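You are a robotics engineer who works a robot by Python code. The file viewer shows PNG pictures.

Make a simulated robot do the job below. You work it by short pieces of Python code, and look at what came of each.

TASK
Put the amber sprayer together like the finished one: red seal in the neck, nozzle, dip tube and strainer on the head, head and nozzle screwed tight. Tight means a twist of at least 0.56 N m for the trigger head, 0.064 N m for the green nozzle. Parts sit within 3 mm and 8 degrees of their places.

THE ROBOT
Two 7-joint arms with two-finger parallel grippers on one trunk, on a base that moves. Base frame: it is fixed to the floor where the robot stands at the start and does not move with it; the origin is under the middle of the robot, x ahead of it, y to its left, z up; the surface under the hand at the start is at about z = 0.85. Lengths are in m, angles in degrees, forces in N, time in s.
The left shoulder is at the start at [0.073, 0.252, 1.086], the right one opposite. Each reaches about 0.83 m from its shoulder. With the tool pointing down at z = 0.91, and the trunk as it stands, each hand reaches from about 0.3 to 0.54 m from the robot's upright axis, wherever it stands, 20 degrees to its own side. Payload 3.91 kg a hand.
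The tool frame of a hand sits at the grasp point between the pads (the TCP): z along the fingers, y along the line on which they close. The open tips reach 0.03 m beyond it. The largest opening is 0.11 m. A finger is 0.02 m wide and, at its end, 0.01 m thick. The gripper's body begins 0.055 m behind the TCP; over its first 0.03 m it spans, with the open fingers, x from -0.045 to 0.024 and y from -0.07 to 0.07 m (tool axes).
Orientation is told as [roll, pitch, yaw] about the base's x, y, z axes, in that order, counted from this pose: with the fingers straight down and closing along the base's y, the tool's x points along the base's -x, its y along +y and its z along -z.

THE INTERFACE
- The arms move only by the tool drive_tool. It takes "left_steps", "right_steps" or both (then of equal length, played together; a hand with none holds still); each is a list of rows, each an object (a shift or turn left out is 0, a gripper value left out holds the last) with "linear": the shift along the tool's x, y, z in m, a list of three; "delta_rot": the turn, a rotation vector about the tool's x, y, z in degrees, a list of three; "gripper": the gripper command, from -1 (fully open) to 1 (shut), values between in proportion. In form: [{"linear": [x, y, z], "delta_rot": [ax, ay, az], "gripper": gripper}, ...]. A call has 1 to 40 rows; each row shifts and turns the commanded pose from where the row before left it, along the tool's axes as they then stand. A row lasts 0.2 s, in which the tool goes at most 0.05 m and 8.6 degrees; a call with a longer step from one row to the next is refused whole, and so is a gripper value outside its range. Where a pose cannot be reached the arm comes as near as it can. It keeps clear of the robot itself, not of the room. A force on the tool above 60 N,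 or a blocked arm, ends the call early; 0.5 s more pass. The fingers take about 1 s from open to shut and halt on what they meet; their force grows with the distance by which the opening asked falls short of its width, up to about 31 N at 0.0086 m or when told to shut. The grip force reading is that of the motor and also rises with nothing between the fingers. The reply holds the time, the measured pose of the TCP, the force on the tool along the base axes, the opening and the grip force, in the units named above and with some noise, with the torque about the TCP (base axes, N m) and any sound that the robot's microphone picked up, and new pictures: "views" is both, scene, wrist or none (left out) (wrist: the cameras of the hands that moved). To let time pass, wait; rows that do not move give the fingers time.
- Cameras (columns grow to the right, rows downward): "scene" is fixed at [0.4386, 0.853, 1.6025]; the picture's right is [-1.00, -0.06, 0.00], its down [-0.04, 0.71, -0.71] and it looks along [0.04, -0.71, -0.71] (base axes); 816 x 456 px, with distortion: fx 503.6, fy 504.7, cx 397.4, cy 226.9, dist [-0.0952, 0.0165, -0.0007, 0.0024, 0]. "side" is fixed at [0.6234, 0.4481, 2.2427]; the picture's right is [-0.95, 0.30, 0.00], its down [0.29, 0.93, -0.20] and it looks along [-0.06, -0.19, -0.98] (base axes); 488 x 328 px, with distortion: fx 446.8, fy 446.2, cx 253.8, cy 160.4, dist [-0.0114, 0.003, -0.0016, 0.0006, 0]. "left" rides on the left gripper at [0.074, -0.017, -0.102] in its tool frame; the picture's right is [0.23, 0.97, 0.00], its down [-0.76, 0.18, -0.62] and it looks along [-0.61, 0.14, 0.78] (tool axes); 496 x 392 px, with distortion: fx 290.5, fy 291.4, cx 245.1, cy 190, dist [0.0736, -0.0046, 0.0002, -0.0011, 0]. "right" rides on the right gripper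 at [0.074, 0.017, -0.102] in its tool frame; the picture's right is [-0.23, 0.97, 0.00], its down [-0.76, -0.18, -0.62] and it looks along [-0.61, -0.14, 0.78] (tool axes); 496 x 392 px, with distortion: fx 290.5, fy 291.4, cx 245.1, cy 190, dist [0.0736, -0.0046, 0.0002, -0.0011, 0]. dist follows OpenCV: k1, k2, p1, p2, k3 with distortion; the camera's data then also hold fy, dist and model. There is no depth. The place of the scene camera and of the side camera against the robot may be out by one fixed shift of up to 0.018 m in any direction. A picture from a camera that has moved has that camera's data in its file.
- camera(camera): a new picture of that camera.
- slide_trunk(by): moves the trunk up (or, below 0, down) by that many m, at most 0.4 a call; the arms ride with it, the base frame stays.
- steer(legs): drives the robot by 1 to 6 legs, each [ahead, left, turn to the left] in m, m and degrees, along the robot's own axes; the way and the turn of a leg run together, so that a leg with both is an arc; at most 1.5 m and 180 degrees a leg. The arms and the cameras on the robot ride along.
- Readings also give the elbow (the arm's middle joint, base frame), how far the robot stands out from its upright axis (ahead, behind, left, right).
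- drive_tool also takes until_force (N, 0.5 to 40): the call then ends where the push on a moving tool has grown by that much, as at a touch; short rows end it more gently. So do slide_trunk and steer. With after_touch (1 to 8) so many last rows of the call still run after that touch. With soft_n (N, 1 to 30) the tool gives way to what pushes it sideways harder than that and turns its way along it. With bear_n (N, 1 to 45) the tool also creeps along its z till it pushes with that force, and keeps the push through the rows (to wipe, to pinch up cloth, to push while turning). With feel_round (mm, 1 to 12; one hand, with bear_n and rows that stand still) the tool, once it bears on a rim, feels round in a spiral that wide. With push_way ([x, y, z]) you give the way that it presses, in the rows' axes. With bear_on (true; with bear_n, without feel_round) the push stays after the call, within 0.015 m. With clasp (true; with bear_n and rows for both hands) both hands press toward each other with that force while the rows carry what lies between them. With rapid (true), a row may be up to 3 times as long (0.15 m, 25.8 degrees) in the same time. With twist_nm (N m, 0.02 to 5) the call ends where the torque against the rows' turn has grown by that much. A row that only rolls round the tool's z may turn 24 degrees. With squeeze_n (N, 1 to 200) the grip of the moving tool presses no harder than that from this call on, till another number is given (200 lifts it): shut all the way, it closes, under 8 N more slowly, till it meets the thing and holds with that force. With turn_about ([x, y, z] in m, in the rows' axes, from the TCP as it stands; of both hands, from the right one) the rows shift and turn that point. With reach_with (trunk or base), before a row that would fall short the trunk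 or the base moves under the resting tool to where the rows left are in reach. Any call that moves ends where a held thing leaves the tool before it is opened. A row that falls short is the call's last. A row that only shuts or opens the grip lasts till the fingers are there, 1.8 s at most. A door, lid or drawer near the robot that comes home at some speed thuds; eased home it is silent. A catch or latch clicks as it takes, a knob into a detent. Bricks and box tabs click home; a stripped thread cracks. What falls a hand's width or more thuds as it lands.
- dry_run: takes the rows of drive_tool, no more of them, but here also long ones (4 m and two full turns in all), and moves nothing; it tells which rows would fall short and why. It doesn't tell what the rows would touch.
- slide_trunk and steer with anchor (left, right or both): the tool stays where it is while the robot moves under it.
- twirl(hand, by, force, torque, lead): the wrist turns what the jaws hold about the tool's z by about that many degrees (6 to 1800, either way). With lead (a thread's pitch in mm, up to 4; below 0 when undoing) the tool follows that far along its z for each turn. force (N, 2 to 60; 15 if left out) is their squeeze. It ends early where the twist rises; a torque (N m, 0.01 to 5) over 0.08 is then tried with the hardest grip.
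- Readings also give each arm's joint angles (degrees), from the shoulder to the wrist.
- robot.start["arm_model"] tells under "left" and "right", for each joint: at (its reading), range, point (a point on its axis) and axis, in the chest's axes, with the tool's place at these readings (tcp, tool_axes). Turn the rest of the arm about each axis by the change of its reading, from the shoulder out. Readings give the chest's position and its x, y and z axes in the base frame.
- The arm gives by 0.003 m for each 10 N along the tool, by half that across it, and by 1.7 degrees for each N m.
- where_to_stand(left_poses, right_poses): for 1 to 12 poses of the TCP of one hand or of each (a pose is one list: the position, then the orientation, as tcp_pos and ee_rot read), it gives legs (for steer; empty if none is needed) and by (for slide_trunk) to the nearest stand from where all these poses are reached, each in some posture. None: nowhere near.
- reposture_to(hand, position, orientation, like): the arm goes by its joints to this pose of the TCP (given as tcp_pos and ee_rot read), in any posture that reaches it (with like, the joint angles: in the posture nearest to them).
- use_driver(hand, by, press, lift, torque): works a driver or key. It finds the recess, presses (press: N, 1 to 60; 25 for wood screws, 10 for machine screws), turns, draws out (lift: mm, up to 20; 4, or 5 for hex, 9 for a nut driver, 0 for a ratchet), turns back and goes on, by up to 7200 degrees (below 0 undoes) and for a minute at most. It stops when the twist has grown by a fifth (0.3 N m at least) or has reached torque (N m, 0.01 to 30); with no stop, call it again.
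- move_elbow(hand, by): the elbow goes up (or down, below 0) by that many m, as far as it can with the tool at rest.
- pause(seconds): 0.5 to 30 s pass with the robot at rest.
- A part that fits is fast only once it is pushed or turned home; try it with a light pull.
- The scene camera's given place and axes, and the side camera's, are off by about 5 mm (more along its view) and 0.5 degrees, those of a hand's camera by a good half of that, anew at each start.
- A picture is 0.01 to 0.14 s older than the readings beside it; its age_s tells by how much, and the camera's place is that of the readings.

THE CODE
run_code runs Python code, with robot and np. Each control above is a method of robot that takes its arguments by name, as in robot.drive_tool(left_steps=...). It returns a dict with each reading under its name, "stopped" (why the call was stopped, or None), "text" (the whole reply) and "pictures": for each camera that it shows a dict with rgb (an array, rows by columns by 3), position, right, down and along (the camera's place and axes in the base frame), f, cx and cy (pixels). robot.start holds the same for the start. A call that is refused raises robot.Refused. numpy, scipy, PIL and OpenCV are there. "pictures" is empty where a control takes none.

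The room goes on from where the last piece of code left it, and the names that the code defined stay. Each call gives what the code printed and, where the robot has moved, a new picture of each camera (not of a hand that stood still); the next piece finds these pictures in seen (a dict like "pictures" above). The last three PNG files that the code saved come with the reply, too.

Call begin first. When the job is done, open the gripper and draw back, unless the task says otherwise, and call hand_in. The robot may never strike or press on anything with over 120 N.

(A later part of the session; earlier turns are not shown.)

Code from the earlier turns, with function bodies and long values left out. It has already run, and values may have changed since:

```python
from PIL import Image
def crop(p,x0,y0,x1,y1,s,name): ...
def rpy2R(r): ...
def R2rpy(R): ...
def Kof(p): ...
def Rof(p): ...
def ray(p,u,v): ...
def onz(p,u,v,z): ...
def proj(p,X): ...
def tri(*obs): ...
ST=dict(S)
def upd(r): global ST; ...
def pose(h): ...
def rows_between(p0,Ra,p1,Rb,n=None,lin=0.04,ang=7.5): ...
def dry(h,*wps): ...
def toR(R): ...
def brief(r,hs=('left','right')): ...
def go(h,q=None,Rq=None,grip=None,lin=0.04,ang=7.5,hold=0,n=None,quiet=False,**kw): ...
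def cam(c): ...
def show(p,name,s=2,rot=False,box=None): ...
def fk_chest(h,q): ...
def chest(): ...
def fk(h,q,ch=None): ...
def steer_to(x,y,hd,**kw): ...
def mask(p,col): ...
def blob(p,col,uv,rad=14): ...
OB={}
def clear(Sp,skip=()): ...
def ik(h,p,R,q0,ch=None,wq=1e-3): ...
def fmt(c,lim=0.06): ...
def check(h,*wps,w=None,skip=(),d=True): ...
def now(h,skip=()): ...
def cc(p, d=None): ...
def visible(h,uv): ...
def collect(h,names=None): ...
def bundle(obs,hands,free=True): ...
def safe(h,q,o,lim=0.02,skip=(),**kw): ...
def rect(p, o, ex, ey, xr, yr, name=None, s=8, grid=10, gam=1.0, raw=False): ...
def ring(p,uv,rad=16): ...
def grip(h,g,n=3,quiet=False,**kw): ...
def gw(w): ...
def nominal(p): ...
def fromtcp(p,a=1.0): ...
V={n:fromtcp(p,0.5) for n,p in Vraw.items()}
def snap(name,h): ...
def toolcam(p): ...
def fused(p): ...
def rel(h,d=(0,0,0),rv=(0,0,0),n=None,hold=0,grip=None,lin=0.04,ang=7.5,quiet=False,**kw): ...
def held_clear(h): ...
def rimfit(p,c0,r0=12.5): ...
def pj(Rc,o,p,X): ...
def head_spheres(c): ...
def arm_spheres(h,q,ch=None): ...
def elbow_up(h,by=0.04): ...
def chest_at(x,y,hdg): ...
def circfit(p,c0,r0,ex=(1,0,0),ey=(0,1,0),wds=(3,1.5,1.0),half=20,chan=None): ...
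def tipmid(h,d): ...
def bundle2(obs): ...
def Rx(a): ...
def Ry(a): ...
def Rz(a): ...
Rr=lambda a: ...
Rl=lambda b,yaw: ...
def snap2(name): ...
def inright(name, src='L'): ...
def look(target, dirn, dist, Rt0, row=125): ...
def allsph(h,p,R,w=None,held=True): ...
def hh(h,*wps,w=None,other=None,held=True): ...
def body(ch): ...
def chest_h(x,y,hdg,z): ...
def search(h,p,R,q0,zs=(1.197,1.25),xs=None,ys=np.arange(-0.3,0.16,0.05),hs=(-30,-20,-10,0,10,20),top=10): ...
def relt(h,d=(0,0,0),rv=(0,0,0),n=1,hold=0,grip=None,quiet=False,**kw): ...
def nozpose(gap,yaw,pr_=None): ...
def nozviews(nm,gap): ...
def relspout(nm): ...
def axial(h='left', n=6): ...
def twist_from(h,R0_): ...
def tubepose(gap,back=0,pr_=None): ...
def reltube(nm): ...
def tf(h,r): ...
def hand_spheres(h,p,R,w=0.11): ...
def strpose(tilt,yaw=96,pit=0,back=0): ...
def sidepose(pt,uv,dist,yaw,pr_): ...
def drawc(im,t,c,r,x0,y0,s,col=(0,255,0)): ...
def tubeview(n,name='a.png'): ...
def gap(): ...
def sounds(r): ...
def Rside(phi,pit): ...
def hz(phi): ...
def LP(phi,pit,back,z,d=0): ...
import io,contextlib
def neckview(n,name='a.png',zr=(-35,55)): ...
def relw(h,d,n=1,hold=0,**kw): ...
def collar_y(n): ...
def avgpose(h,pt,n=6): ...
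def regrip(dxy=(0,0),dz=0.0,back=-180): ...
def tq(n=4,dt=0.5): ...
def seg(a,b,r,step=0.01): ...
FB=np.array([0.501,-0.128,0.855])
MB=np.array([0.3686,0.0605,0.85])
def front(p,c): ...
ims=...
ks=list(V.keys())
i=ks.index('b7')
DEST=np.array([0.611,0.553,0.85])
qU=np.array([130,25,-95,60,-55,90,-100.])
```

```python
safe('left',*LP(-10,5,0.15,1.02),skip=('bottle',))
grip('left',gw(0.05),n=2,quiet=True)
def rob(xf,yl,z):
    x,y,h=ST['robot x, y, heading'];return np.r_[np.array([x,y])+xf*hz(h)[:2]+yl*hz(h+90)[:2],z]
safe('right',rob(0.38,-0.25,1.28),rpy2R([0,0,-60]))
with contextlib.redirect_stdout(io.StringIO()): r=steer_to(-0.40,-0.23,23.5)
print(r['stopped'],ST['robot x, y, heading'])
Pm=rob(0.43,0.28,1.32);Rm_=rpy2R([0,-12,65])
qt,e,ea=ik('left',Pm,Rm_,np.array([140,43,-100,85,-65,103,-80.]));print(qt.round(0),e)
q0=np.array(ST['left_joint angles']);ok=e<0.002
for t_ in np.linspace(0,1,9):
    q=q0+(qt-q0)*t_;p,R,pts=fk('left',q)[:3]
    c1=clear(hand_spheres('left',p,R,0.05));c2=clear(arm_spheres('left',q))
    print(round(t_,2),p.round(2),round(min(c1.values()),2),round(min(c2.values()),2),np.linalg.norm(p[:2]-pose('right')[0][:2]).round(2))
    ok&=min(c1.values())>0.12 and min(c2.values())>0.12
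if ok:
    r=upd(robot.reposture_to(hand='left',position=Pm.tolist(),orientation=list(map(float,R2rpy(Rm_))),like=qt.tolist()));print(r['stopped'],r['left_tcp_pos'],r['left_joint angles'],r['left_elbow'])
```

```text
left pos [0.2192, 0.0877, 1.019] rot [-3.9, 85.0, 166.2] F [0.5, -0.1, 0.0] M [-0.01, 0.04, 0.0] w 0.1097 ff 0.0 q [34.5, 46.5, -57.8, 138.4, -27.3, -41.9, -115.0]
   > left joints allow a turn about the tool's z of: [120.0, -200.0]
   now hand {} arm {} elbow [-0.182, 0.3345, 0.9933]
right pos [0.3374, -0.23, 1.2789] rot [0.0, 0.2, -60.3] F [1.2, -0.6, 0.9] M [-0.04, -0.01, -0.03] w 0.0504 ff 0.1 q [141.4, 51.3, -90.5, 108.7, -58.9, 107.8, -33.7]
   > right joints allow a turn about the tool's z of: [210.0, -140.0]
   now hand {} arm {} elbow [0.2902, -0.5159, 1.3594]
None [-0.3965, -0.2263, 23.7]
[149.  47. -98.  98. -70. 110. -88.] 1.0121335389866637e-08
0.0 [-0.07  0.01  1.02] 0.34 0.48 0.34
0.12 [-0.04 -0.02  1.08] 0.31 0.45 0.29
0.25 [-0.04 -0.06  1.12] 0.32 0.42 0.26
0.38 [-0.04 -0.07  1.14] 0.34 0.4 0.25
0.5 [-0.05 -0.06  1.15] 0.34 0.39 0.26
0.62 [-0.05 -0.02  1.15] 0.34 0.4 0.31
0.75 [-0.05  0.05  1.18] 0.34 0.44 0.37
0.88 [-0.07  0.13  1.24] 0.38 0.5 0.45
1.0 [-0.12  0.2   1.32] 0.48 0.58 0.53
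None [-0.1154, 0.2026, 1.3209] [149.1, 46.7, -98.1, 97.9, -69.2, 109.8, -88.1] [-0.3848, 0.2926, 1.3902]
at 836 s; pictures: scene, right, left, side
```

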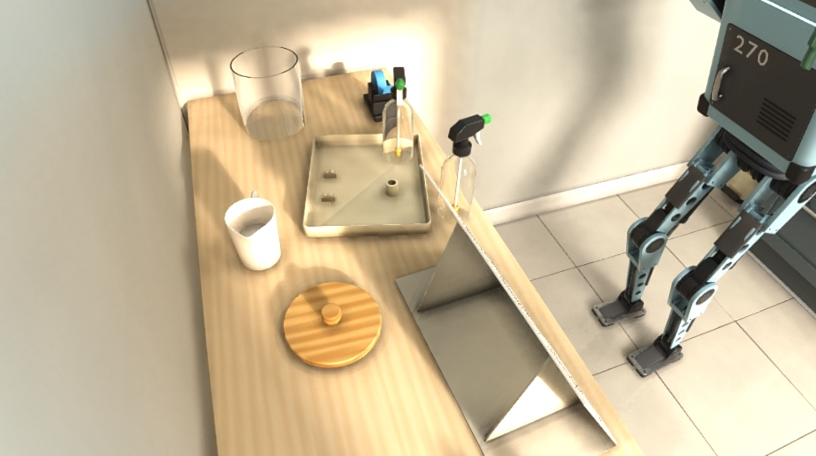

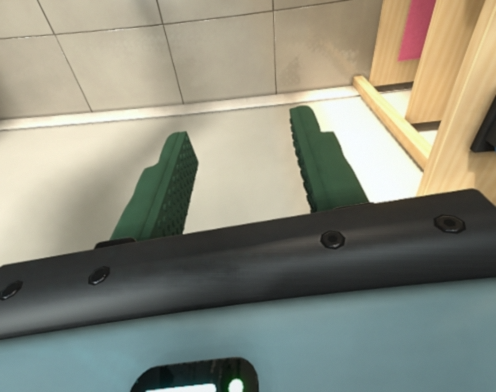

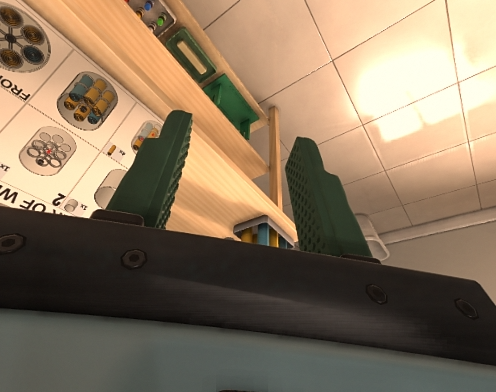

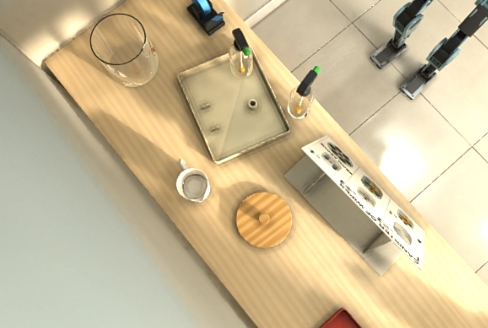

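```python
with contextlib.redirect_stdout(io.StringIO()): r=steer_to(-0.28,-0.04,23.5)
print(r['stopped'],ST['robot x, y, heading'])
with contextlib.redirect_stdout(io.StringIO()): r=steer_to(-0.20,-0.02,-6.7)
print(r['stopped'],ST['robot x, y, heading'])
ch=chest_h(0.005,0.05,-6.7,ST['chest position'][2]);print([fmt(clear(arm_spheres(h,ST[h+'_joint angles'],ch))) for h in('left','right')],fmt(clear(body(ch))))
with contextlib.redirect_stdout(io.StringIO()): r=steer_to(0.005,0.048,-6.7)
print(r['stopped'],ST['robot x, y, heading'],ST['chest position']);now('left');now('right')
RG=rpy2R([0,-12,34.8]);HP=np.array([0.367,0.0586,1.0785])
check('left',([0.40,0.15,1.27],RG),(HP-RG[:,2]*0.07,RG),(HP+RG[:,2]*0.004,RG),skip=('bottle',));print(hh('left',([0.40,0.15,1.27],RG),(HP-RG[:,2]*0.07,RG),(HP,RG)))
```

```text
None [-0.2809, -0.0451, 23.4]
None [-0.1996, -0.0192, -6.2]
[{}, {}] {}
None [0.0004, 0.0517, -6.3] [0.0161, 0.0471, 1.2289]
   now hand {} arm {} elbow [0.2761, 0.4964, 1.3923]
   now hand {} arm {} elbow [0.1678, -0.4658, 1.3616]
  to [0.4  0.15 1.27] hand {} arm {} q [147.  33. -97. 110. -63.  99. -64.] err 0.0 0.0 elbow [0.3  0.43 1.42]
  to [0.355  0.0503 1.147 ] hand {} arm {} q [ 138.   16. -101.  116.  -71.   84.  -44.] err 0.0 0.0 elbow [0.35 0.33 1.4 ]
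  to [0.3677 0.0591 1.0746] hand {} arm {} q [ 131.   16. -108.  119.  -81.   79.  -41.] err 0.0 0.0 elbow [0.37 0.33 1.36]
  dry: every row is in reach
[0.196, 0.127, 0.127]
at 843 s; pictures: scene, right, left, side
```

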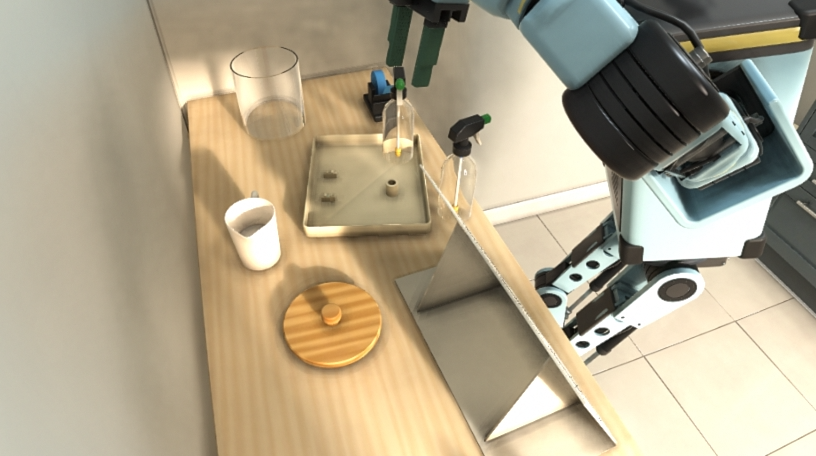

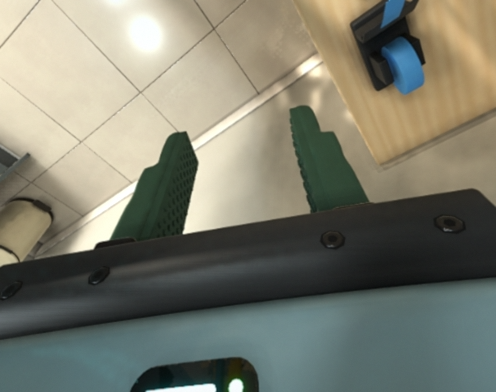

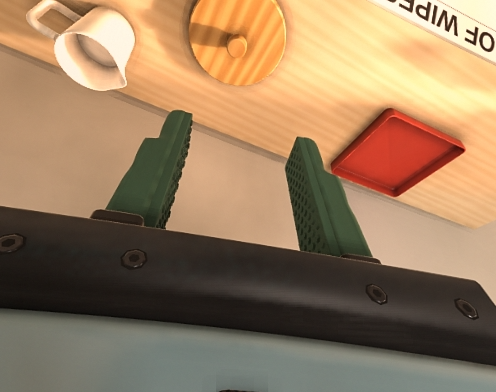

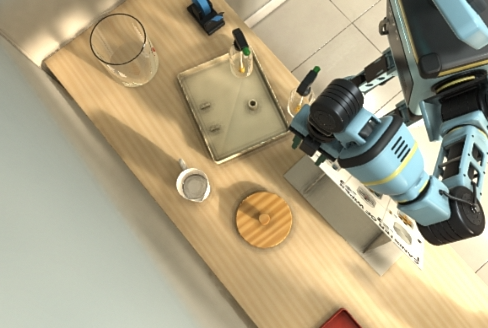

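```python
snap('ds0','left');rect(V['ds0'],DEST,[1,0,0],[0,1,0],(-200,160),(-280,260),'b.png',s=1.6,grid=50)
safe('left',[0.40,0.15,1.27],RG,skip=('bottle',))
safe('left',HP-RG[:,2]*0.11,RG,skip=('bottle',))
safe('left',HP-RG[:,2]*0.05,RG,skip=('bottle',),hold=2)
snap('pk0','left');p,R=fused(V['pk0']);print(R.T@(HP-p))
rect(V['pk0'],HP,hz(34.8+90),-hz(34.8),(-40,40),(-45,75),'a.png',s=7,grid=5)
```

```text
left pos [0.4025, 0.1494, 1.2674] rot [0.1, -12.0, 34.7] F [0.0, 0.2, -0.7] M [-0.03, 0.0, -0.01] w 0.0502 ff 0.0 q [146.0, 33.0, -96.6, 109.8, -63.7, 99.1, -64.3]
   > left joints allow a turn about the tool's z of: [110.0, -250.0]
   now hand {} arm {} elbow [0.3081, 0.4271, 1.4161]
left pos [0.3447, 0.0457, 1.1862] rot [0.2, -12.1, 34.7] F [-0.4, -0.3, -0.2] M [0.01, 0.05, -0.03] w 0.0502 ff 0.2 q [141.8, 15.6, -97.5, 114.3, -65.4, 87.8, -45.0]
   > left joints allow a turn about the tool's z of: [130.0, -230.0]
   now hand {} arm {} elbow [0.3378, 0.3253, 1.4171]
left pos [0.3593, 0.0539, 1.1283] rot [-0.3, -11.8, 34.7] F [-0.1, -0.4, 0.0] M [0.0, 0.0, 0.01] w 0.0502 ff 0.0 q [135.3, 16.6, -103.3, 117.4, -73.8, 82.3, -43.3]
   > left joints allow a turn about the tool's z of: [130.0, -230.0]
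   now hand {} arm {} elbow [0.3506, 0.3291, 1.385]
[ 0.0018 -0.0006  0.0504]
at 848 s; pictures: scene, left, side, b.png, a.png
```

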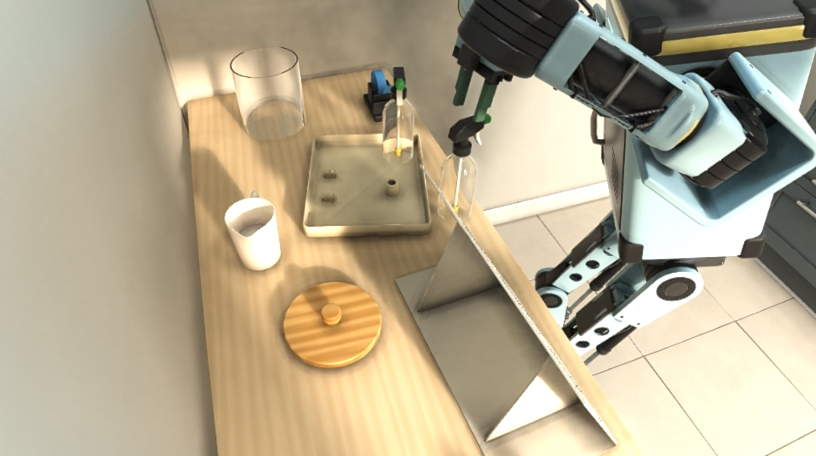

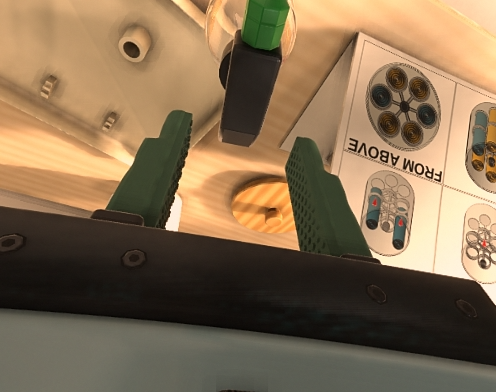

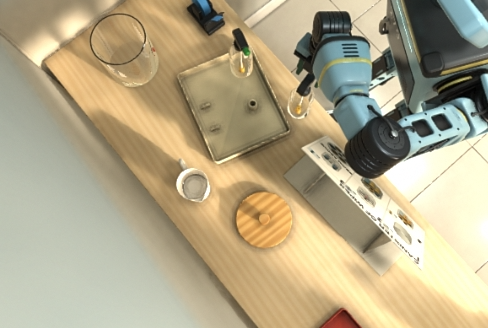

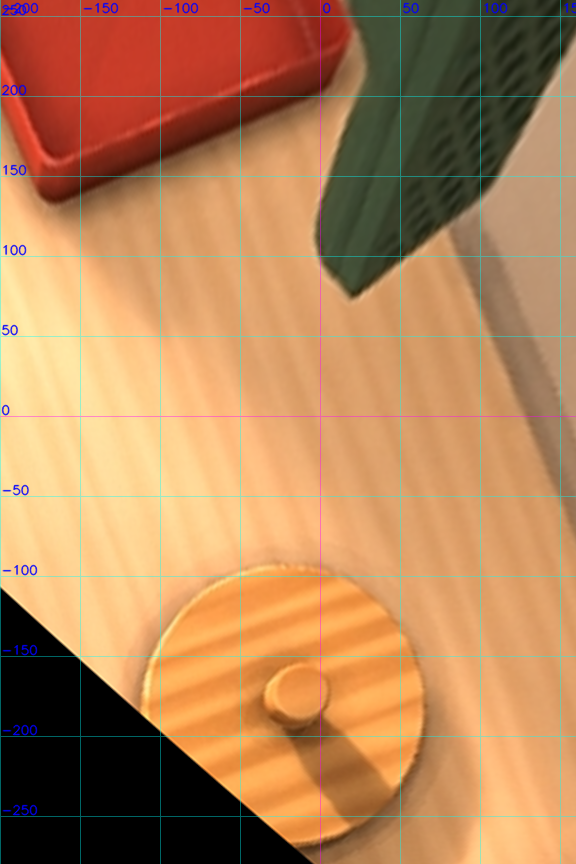

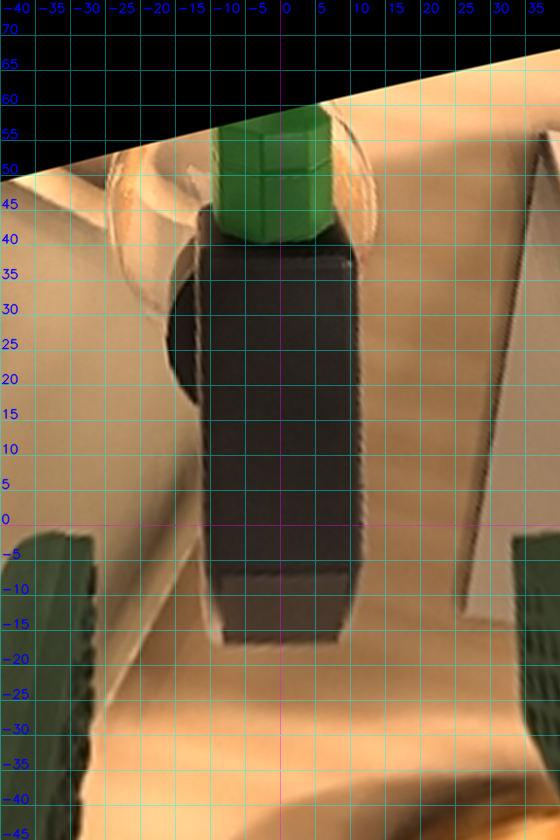

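```python
d=R.T@(HP+[0,0,-0.015]+hz(124.8)*0.0004+hz(34.8)*0.001-p)-np.array([0,0.0005,0.011]);print(d)
relt('left',[d[0],d[1],0],rv=[0,0,-1.2],n=1,hold=1,quiet=True)
r=relt('left',[0,0,d[2]],n=9,until_force=3)
if not r['stopped']:
    grip('left',1,n=4,squeeze_n=6);r=grip('left',1,n=4,squeeze_n=200)
    axial('left',2);snap('pk1','left');pG,RG0=fused(V['pk1']);print(pG)
    r=relw('left',[0,0,0.02],n=5,hold=3);print(r['left_mean force']);snap('pk2','left')
    Image.fromarray(np.hstack([V[n]['rgb'][:230,120:380] for n in('pk1','pk2')])).resize((1560,690),Image.BICUBIC).save('a.png')
```

```text
[ 0.0039 -0.0006  0.0543]
left pos [0.3658, 0.0561, 1.0753] rot [-0.5, -11.9, 36.2] F [0.5, 0.5, -0.5] M [0.02, 0.01, 0.01] w 0.0502 ff 0.0 q [133.6, 15.5, -108.6, 119.1, -79.4, 77.6, -39.3]
   > left joints allow a turn about the tool's z of: [130.0, -220.0]
left pos [0.3656, 0.0561, 1.0754] rot [-0.4, -12.0, 36.2] F [-0.2, 0.4, 2.7] M [0.03, 0.07, -0.02] w 0.024 ff 4.9 q [133.6, 15.4, -108.6, 119.0, -79.4, 77.8, -39.4]
   > left joints allow a turn about the tool's z of: [130.0, -220.0]
left pos [0.3659, 0.0563, 1.0754] rot [-0.4, -11.9, 36.2] F [-0.2, 1.0, -0.7] M [0.18, 0.01, 0.0] w 0.0233 ff 29.6 q [133.5, 15.5, -108.6, 119.1, -79.3, 77.7, -39.5]
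   > left joints allow a turn about the tool's z of: [130.0, -220.0]
   tool torque [-0.145 -0.139 -0.009] +- 0.005 force [-0.48  0.88  0.05] other hand [0.005 0.014 0.014]
[0.3662 0.0569 1.0753]
left pos [0.3663, 0.0573, 1.0955] rot [-0.7, -11.8, 36.3] F [-0.4, 0.9, -2.1] M [0.02, 0.01, 0.01] w 0.0233 ff 28.7 q [135.1, 16.5, -106.5, 118.7, -77.0, 79.3, -40.8]
   > left joints allow a turn about the tool's z of: [130.0, -230.0]
[0.0, 0.03, -2.37]
at 858 s; pictures: scene, left, side, a.png
```

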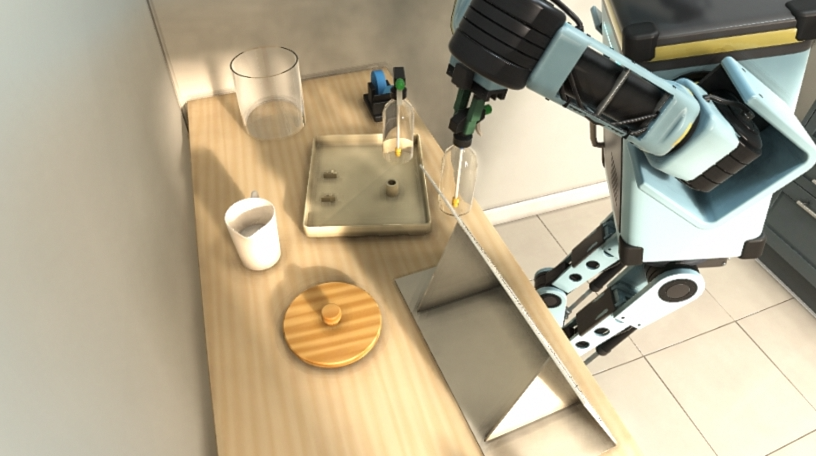

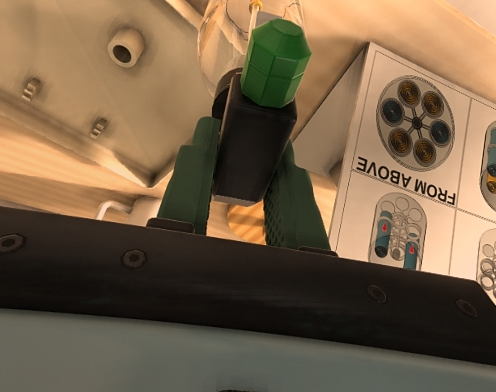

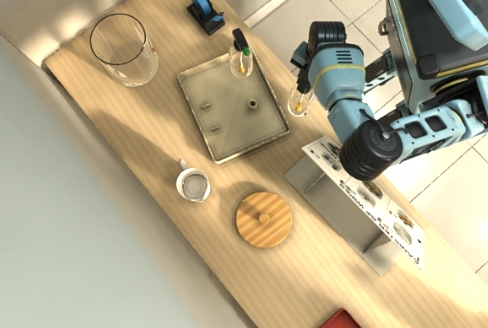

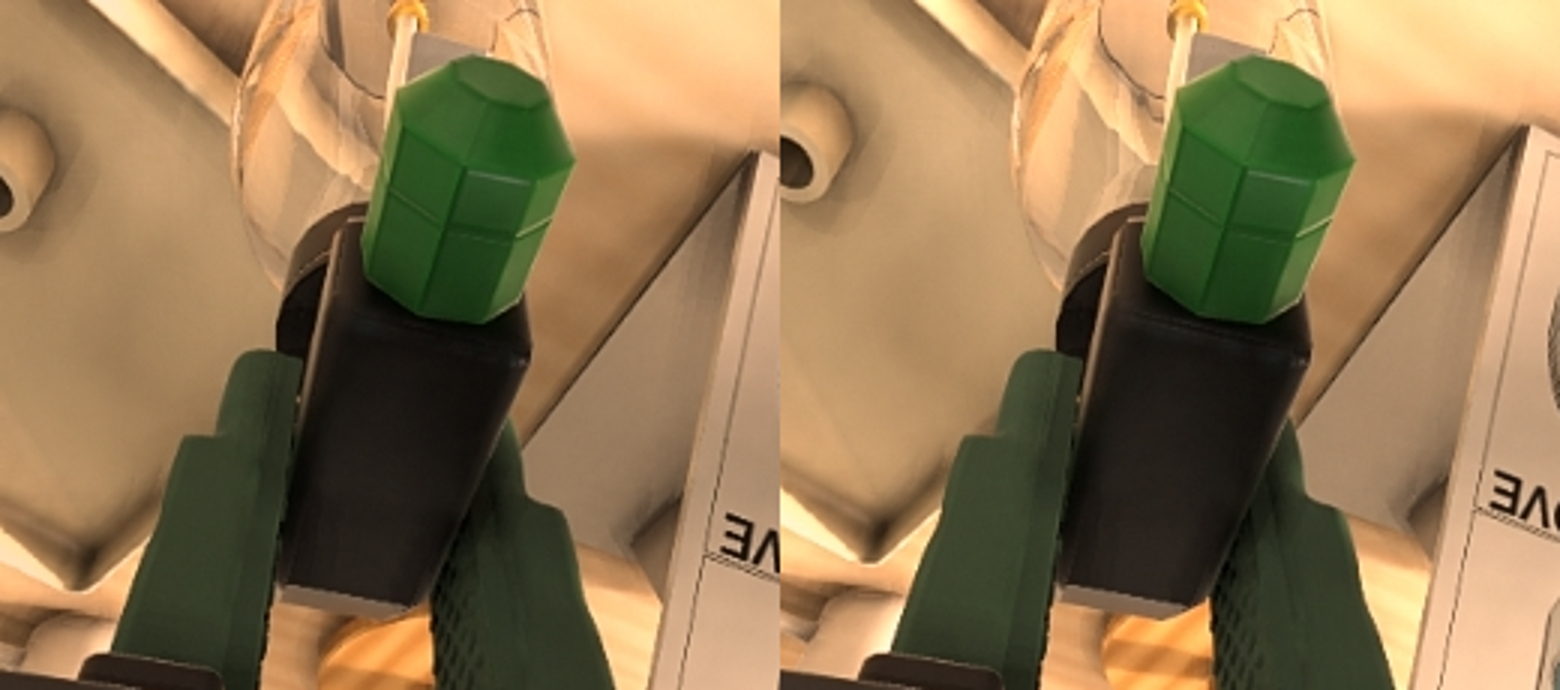

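```python
OBb=OB.pop('bottle');OB.pop('head')
HB=np.array([np.r_[RG0.T@(s[:3]-pG),s[3]] for s in OBb])
def heldclear(P,R): return fmt(clear(np.c_[HB[:,:3]@R.T+P,HB[:,3]]))
def RY(a): return Rz(a)@RG0
way=[([0.366,0.057,1.22],RY(0)),([0.47,0.06,1.22],RY(0)),([0.565,0.07,1.22],RY(0)),([0.585,0.22,1.22],RY(5)),([0.595,0.38,1.22],RY(12)),([0.610,0.552,1.20],RY(20))]
p0=pose('left')[0]
for P,R in way:
    print(P,[heldclear(p0+(np.array(P)-p0)*t_,R) for t_ in(0.33,0.66,1)]);p0=np.array(P)
check('left',*way)
for P,R in way[:5]:
    safe('left',P,R,lin=0.015,lim=0.04)
    if abs(ST['left_grip_width']-0.0233)>0.001: raise RuntimeError('grip changed')
```

```text
[0.366, 0.057, 1.22] [{'table': 0.055}, {}, {}]
[0.47, 0.06, 1.22] [{}, {}, {}]
[0.565, 0.07, 1.22] [{}, {}, {}]
[0.585, 0.22, 1.22] [{}, {}, {}]
[0.595, 0.38, 1.22] [{}, {}, {}]
[0.61, 0.552, 1.2] [{}, {}, {}]
  to [0.366 0.057 1.22 ] hand {} arm {} q [145.  18. -97. 110. -63.  91. -50.] err 0.0 0.0 elbow [0.33 0.34 1.42]
  to [0.47 0.06 1.22] hand {} arm {} q [ 140.   17. -101.   92.  -69.   93.  -66.] err 0.0 0.0 elbow [0.35 0.33 1.4 ]
  to [0.565 0.07  1.22 ] hand {} arm {} q [ 135.   12. -104.   70.  -73.   94.  -83.] err 0.0 0.0 elbow [0.36 0.3  1.37]
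  to [0.585 0.22  1.22 ] hand {} arm {} q [ 137.   32. -107.   79.  -77.   95.  -89.] err 0.0 0.0 elbow [0.34 0.42 1.37]
  to [0.595 0.38  1.22 ] hand {} arm {} q [ 139.   47. -111.   77.  -81.   97. -100.] err 0.0 0.0 elbow [0.3  0.5  1.35]
  to [0.61  0.552 1.2  ] hand {'backwall': 0.06} arm {} q [ 137.   54. -114.   57.  -86.   95. -119.] err 0.0 0.0 elbow [0.29 0.53 1.32]
  dry: every row is in reach
left pos [0.3661, 0.0567, 1.2185] rot [-0.3, -12.1, 36.1] F [0.6, 0.3, -3.3] M [0.02, -0.05, -0.07] w 0.0233 ff 28.5 q [144.2, 18.1, -97.2, 110.0, -63.4, 91.0, -49.8]
   > left joints allow a turn about the tool's z of: [130.0, -240.0]
   now hand {} arm {} elbow [0.3311, 0.3404, 1.4201]
left pos [0.47, 0.0582, 1.2209] rot [-0.3, -12.1, 36.1] F [0.7, -0.1, -2.8] M [-0.03, 0.03, -0.02] w 0.0233 ff 28.7 q [138.6, 16.6, -100.7, 91.5, -69.9, 93.7, -66.3]
   > left joints allow a turn about the tool's z of: [110.0, -260.0]
   now hand {} arm {} elbow [0.3486, 0.3354, 1.3948]
left pos [0.5662, 0.0708, 1.219] rot [-0.5, -11.6, 36.2] F [1.1, 0.0, -2.9] M [0.03, 0.0, 0.0] w 0.0233 ff 29.4 q [133.0, 12.2, -102.6, 69.3, -74.6, 94.7, -83.4]
   > left joints allow a turn about the tool's z of: [90.0, -270.0]
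   now hand {} arm {} elbow [0.3647, 0.3077, 1.3734]
left pos [0.583, 0.219, 1.2195] rot [-0.4, -11.8, 41.2] F [0.7, 0.3, -2.9] M [0.0, -0.01, -0.02] w 0.0233 ff 28.6 q [133.6, 31.6, -105.0, 78.9, -78.3, 95.6, -88.6]
   > left joints allow a turn about the tool's z of: [80.0, -270.0]
   now hand {} arm {} elbow [0.3416, 0.4132, 1.3636]
left pos [0.5969, 0.3817, 1.2206] rot [-0.5, -12.0, 48.6] F [0.0, 0.1, -1.6] M [0.01, 0.0, -0.01] w 0.0233 ff 29.3 q [134.0, 47.1, -107.5, 75.5, -83.8, 97.3, -100.0]
   > left joints allow a turn about the tool's z of: [70.0, -270.0]
   now hand {} arm {} elbow [0.3005, 0.4927, 1.3468]
at 869 s; pictures: scene, left, side
```

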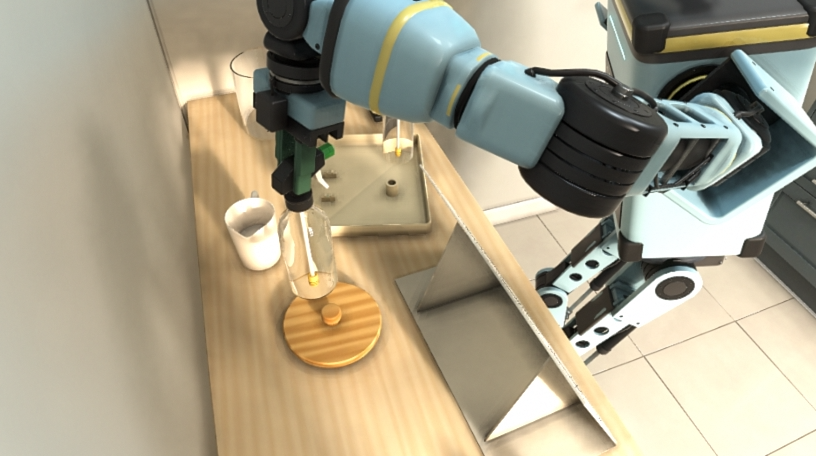

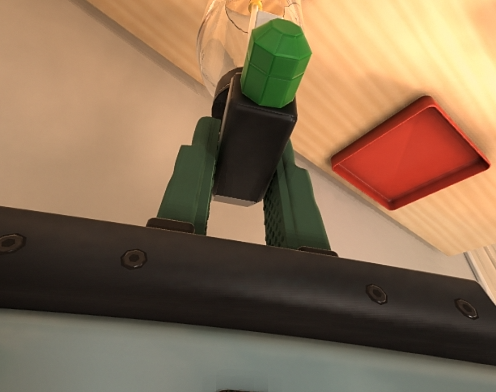

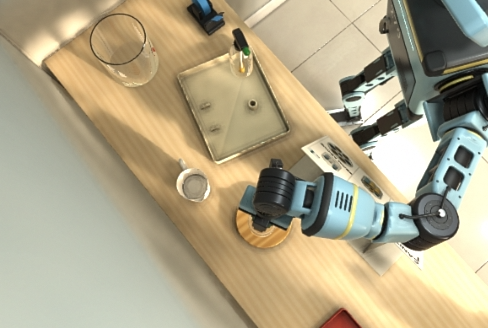

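```python
safe('left',*way[5],lin=0.015,lim=0.04)
check('left',([0.610,0.552,1.14],RY(20)),([0.610,0.552,1.075],RY(20)))
safe('left',[0.610,0.552,1.14],RY(20),lin=0.012,lim=0.04)
safe('left',[0.610,0.552,1.092],RY(20),lin=0.01,lim=0.04,hold=3)
snap('pl0','left');p,R=fused(V['pl0']);print(p,'bottle axis',R@RG0.T@np.array([0,0,1.]))
print(min(clear(arm_spheres('left',ST['left_joint angles'])).items(),key=lambda kv:kv[1]))
Image.fromarray(np.hstack([V[n]['rgb'][:230,120:380] for n in('pk1','pl0')])).resize((1560,690),Image.BICUBIC).save('a.png')
```

```text
left pos [0.6082, 0.5515, 1.2001] rot [-0.5, -12.0, 55.9] F [-0.5, 0.3, -2.2] M [0.01, -0.02, 0.03] w 0.0233 ff 29.2 q [130.7, 54.3, -108.0, 56.3, -90.0, 95.4, -118.7]
   > left joints allow a turn about the tool's z of: [50.0, -290.0]
   now hand {} arm {} elbow [0.2846, 0.5275, 1.3222]
  to [0.61  0.552 1.14 ] hand {'backwall': 0.06} arm {} q [ 125.   57. -109.   61.  -90.   89. -115.] err 0.0 0.0 elbow [0.28 0.54 1.3 ]
  to [0.61  0.552 1.075] hand {'backwall': 0.06} arm {} q [ 119.   59. -110.   64.  -91.   82. -113.] err 0.0 0.0 elbow [0.28 0.54 1.27]
  dry: every row is in reach
left pos [0.6098, 0.5522, 1.1408] rot [-0.4, -12.1, 56.4] F [0.5, 0.1, -2.2] M [-0.01, 0.01, 0.04] w 0.0233 ff 29.1 q [129.4, 57.2, -113.1, 62.0, -88.3, 88.4, -115.0]
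   > left joints allow a turn about the tool's z of: [50.0, -280.0]
   now hand {'backwall': 0.06} arm {} elbow [0.2827, 0.5352, 1.3008]
left pos [0.6112, 0.5523, 1.0923] rot [-0.4, -12.1, 56.4] F [0.4, -0.6, -3.4] M [0.02, 0.0, -0.01] w 0.0233 ff 28.7 q [124.4, 58.6, -113.2, 64.2, -89.1, 83.1, -113.1]
   > left joints allow a turn about the tool's z of: [50.0, -280.0]
   now hand {'backwall': 0.059} arm {} elbow [0.2793, 0.5404, 1.28]
[0.6118 0.5525 1.0921] bottle axis [-0.001  -0.0018  1.    ]
('backwall', np.float64(0.07780037552205427))
at 876 s; pictures: scene, left, side, a.png
```

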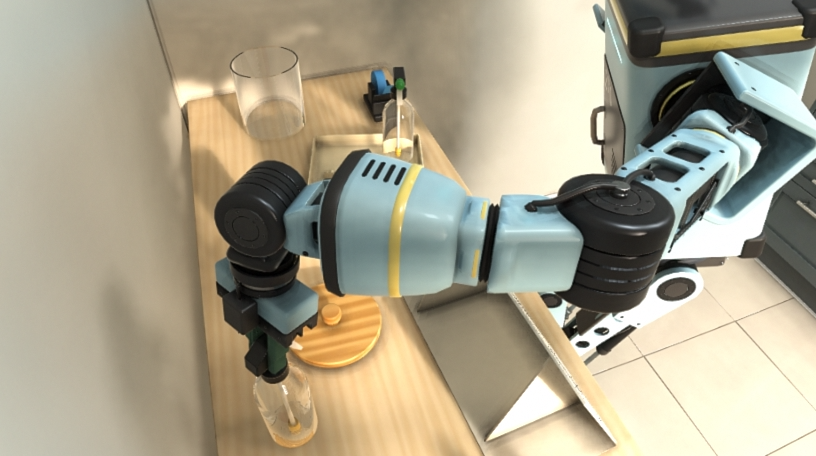

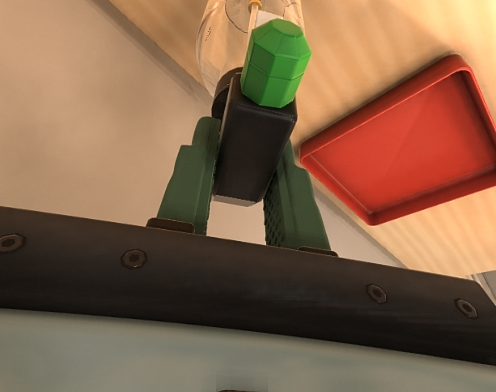

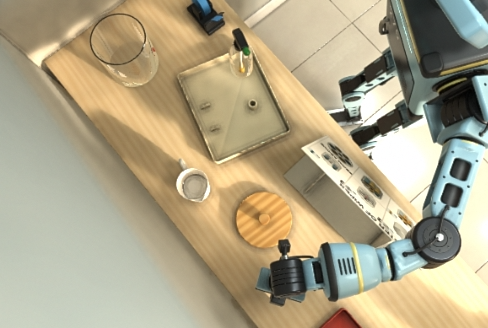

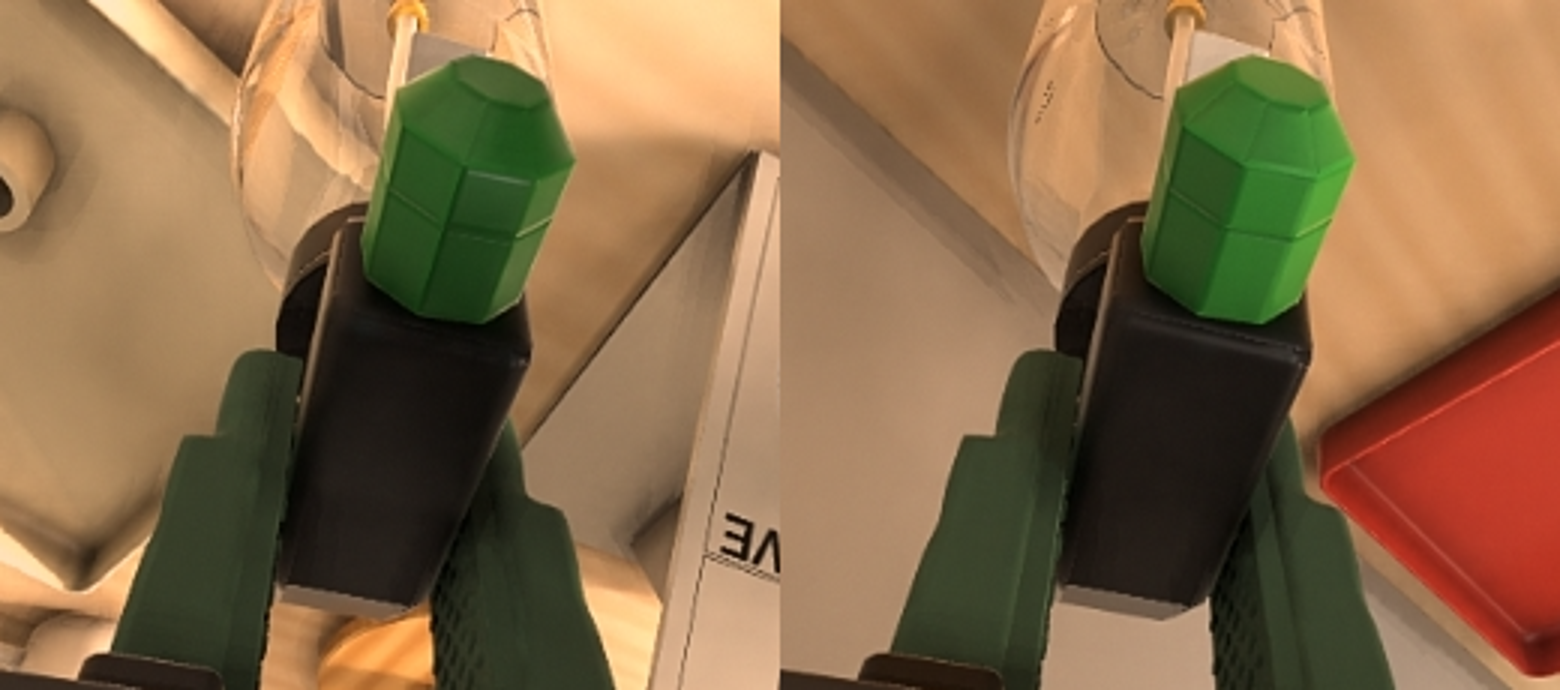

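```python
relw('left',[0,0,-0.011],n=5,hold=1,quiet=True)
for i in range(14):
    r=relw('left',[0,0,-0.0008],n=1,hold=3,quiet=True);print(i,r['left_tcp_pos'],r['left_mean force'],sounds(r))
    if r['left_mean force'][2]>0.0: break
if r['left_mean force'][2]>-0.5:
    grip('left',gw(0.03),n=3);r=grip('left',gw(0.055),n=3);print(sounds(r))
    snap('pl1','left')
    r=relt('left',[0,0,-0.07],n=7,hold=1);now('left');snap('pl2','left')
    Image.fromarray(np.hstack([V[n]['rgb'][:230,120:380] for n in('pl1','pl2')])).resize((1560,690),Image.BICUBIC).save('a.png')
```

```text
0 [0.6098, 0.5514, 1.0797] [0.0, 0.24, -2.78] []
1 [0.6104, 0.552, 1.0791] [-0.1, 0.18, -2.73] []
2 [0.6104, 0.552, 1.0791] [-0.29, -0.17, -2.94] []
3 [0.6104, 0.5515, 1.079] [0.08, -0.39, -2.83] []
4 [0.6111, 0.552, 1.0761] [0.1, 0.04, -2.7] []
5 [0.6111, 0.5505, 1.0757] [-0.07, 0.08, -2.68] []
6 [0.6111, 0.5506, 1.0758] [0.2, 0.21, -2.79] []
7 [0.611, 0.553, 1.0749] [0.13, 0.25, -2.79] []
8 [0.6112, 0.5527, 1.0749] [0.4, -0.3, -0.24] []
9 [0.6099, 0.5511, 1.076] [0.9, 0.19, 2.48] []
left pos [0.61, 0.5516, 1.0759] rot [-0.5, -12.0, 56.5] F [-0.2, -0.6, 0.2] M [-0.01, -0.02, 0.01] w 0.0302 ff 0.1 q [122.6, 59.0, -113.2, 65.0, -89.4, 81.3, -112.3]
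   > left joints allow a turn about the tool's z of: [60.0, -280.0]
left pos [0.61, 0.5516, 1.076] rot [-0.5, -12.0, 56.5] F [-0.6, 0.1, -0.4] M [0.0, -0.01, 0.02] w 0.0553 ff 0.1 q [122.6, 59.0, -113.2, 65.0, -89.4, 81.3, -112.4]
   > left joints allow a turn about the tool's z of: [60.0, -280.0]
[]
left pos [0.6031, 0.5403, 1.1421] rot [-0.2, -11.9, 56.3] F [-0.6, 0.0, -0.4] M [-0.01, -0.01, 0.01] w 0.0553 ff 0.1 q [129.0, 58.6, -110.8, 66.3, -89.7, 90.2, -112.0]
   > left joints allow a turn about the tool's z of: [60.0, -280.0]
   now hand {} arm {} elbow [0.2762, 0.5446, 1.2984]
at 891 s; pictures: scene, left, side, a.png
```

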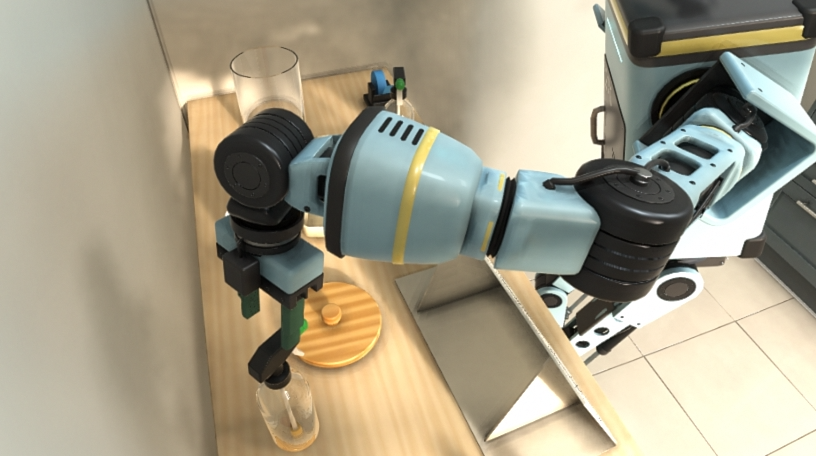

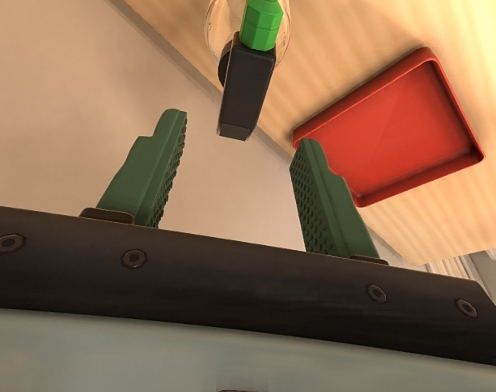

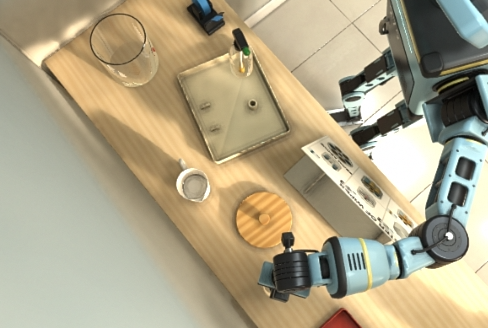

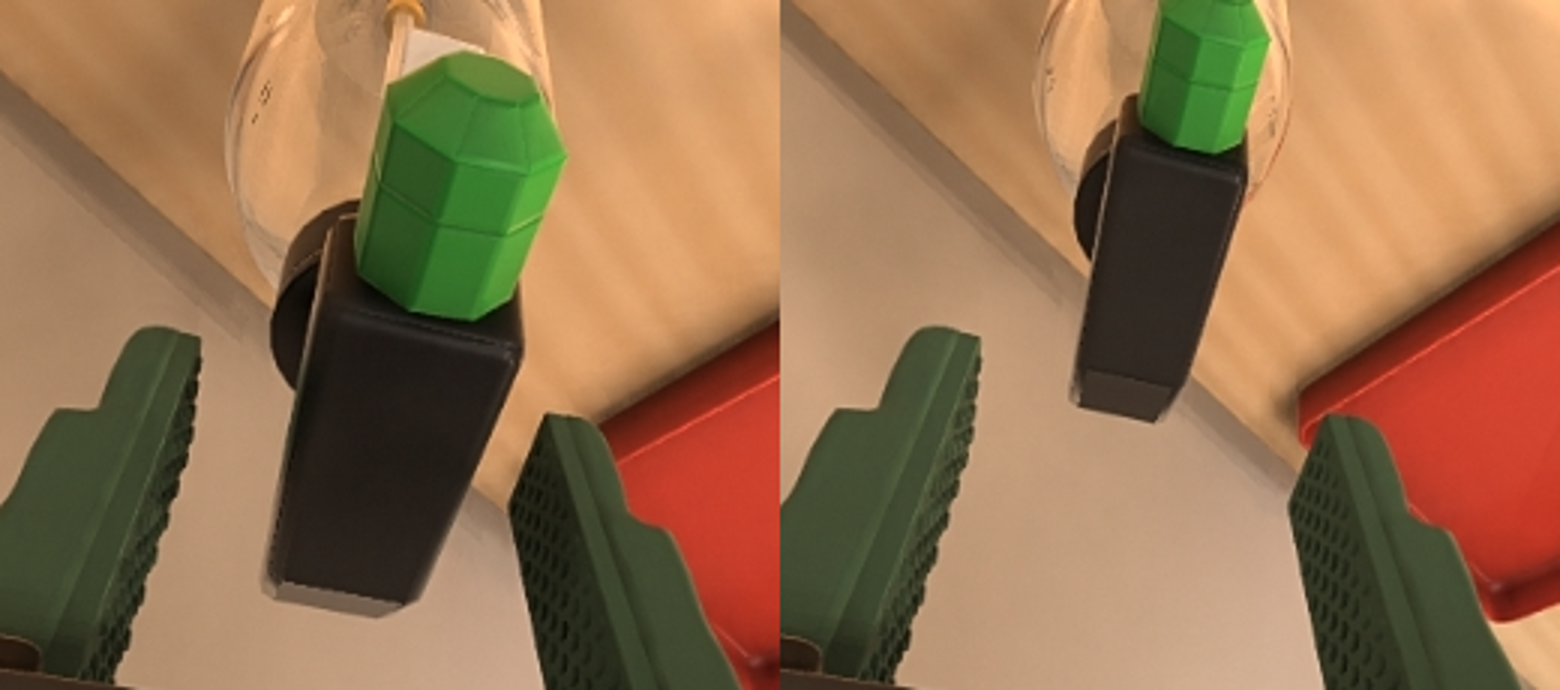

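```python
OB['bottle']=OBb+np.array([0.244,0.494,0,0])
safe('left',[0.585,0.52,1.25],rpy2R([0,-15,56]),lim=0.04)
safe('left',[0.50,0.36,1.29],rpy2R([0,-42,60]),lim=0.04,hold=2)
snap('end','left')
C=np.array([0.6115,0.553,0.85]);print(proj(cc(V['end']),C),proj(cc(V['end']),C+[0,0,0.23]))
rect(V['end'],C,front(V['end'],C),[0,0,1],(-70,70),(-60,330),'a.png',s=2.8,grid=0)
safe('left',[0.44,0.30,1.32],rpy2R([0,-12,50]),lim=0.04)
upd(robot.drive_tool(left_steps=[{'gripper':-1.0}]+[{'linear':[0,0,0]}]*3,right_steps=[{'gripper':-1.0}]+[{'linear':[0,0,0]}]*3))
with contextlib.redirect_stdout(io.StringIO()): r=steer_to(-0.25,-0.03,0)
print(r['stopped'],ST['robot x, y, heading']);now('left');now('right')
r=upd(robot.pause(seconds=3));print(sounds(r),r['left_grip_width'],r['right_grip_width'])
print(robot.start['pictures'].keys())
s0=robot.start['pictures'];s1={k:cam(k) for k in('scene','side')}
Image.fromarray(np.vstack([s0['scene']['rgb'],s1['scene']['rgb'],((s0['scene']['rgb'].astype(int)+s1['scene']['rgb'])//2).astype(np.uint8)])).save('b.png')
Image.fromarray(np.hstack([s0['side']['rgb'],s1['side']['rgb'],((s0['side']['rgb'].astype(int)+s1['side']['rgb'])//2).astype(np.uint8)])).save('c.png')
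```

```text
left pos [0.5839, 0.5205, 1.2487] rot [0.1, -14.8, 55.9] F [0.5, -0.1, 0.9] M [0.01, -0.03, 0.02] w 0.0553 ff 0.0 q [140.3, 55.7, -109.6, 67.1, -90.6, 101.5, -111.2]
   > left joints allow a turn about the tool's z of: [60.0, -280.0]
   now hand {} arm {} elbow [0.2684, 0.5358, 1.3381]
left pos [0.5002, 0.3552, 1.2906] rot [-0.5, -42.1, 60.5] F [0.5, 0.1, 0.0] M [-0.02, -0.01, -0.01] w 0.0553 ff 0.0 q [151.3, 47.2, -113.5, 107.1, -96.5, 112.4, -68.2]
   > left joints allow a turn about the tool's z of: [100.0, -240.0]
   now hand {} arm {} elbow [0.2633, 0.5001, 1.3985]
[ 268.1821 -108.6682] [241.0681  50.8929]
left pos [0.4409, 0.3043, 1.3196] rot [0.2, -12.1, 49.8] F [0.0, -0.9, 0.2] M [-0.02, 0.0, 0.01] w 0.0553 ff 0.2 q [152.8, 49.7, -102.7, 101.7, -66.9, 111.2, -73.8]
   > left joints allow a turn about the tool's z of: [100.0, -250.0]
   now hand {} arm {} elbow [0.2507, 0.5103, 1.3979]
None [-0.2502, -0.0314, -0.3]
   now hand {} arm {} elbow [-0.0538, 0.4514, 1.398]
   now hand {} arm {} elbow [-0.0344, -0.53, 1.3605]
[] 0.11 0.11
dict_keys(['scene', 'right', 'left', 'side'])
at 902 s; pictures: scene, right, left, side, a.png, b.png, c.png
```

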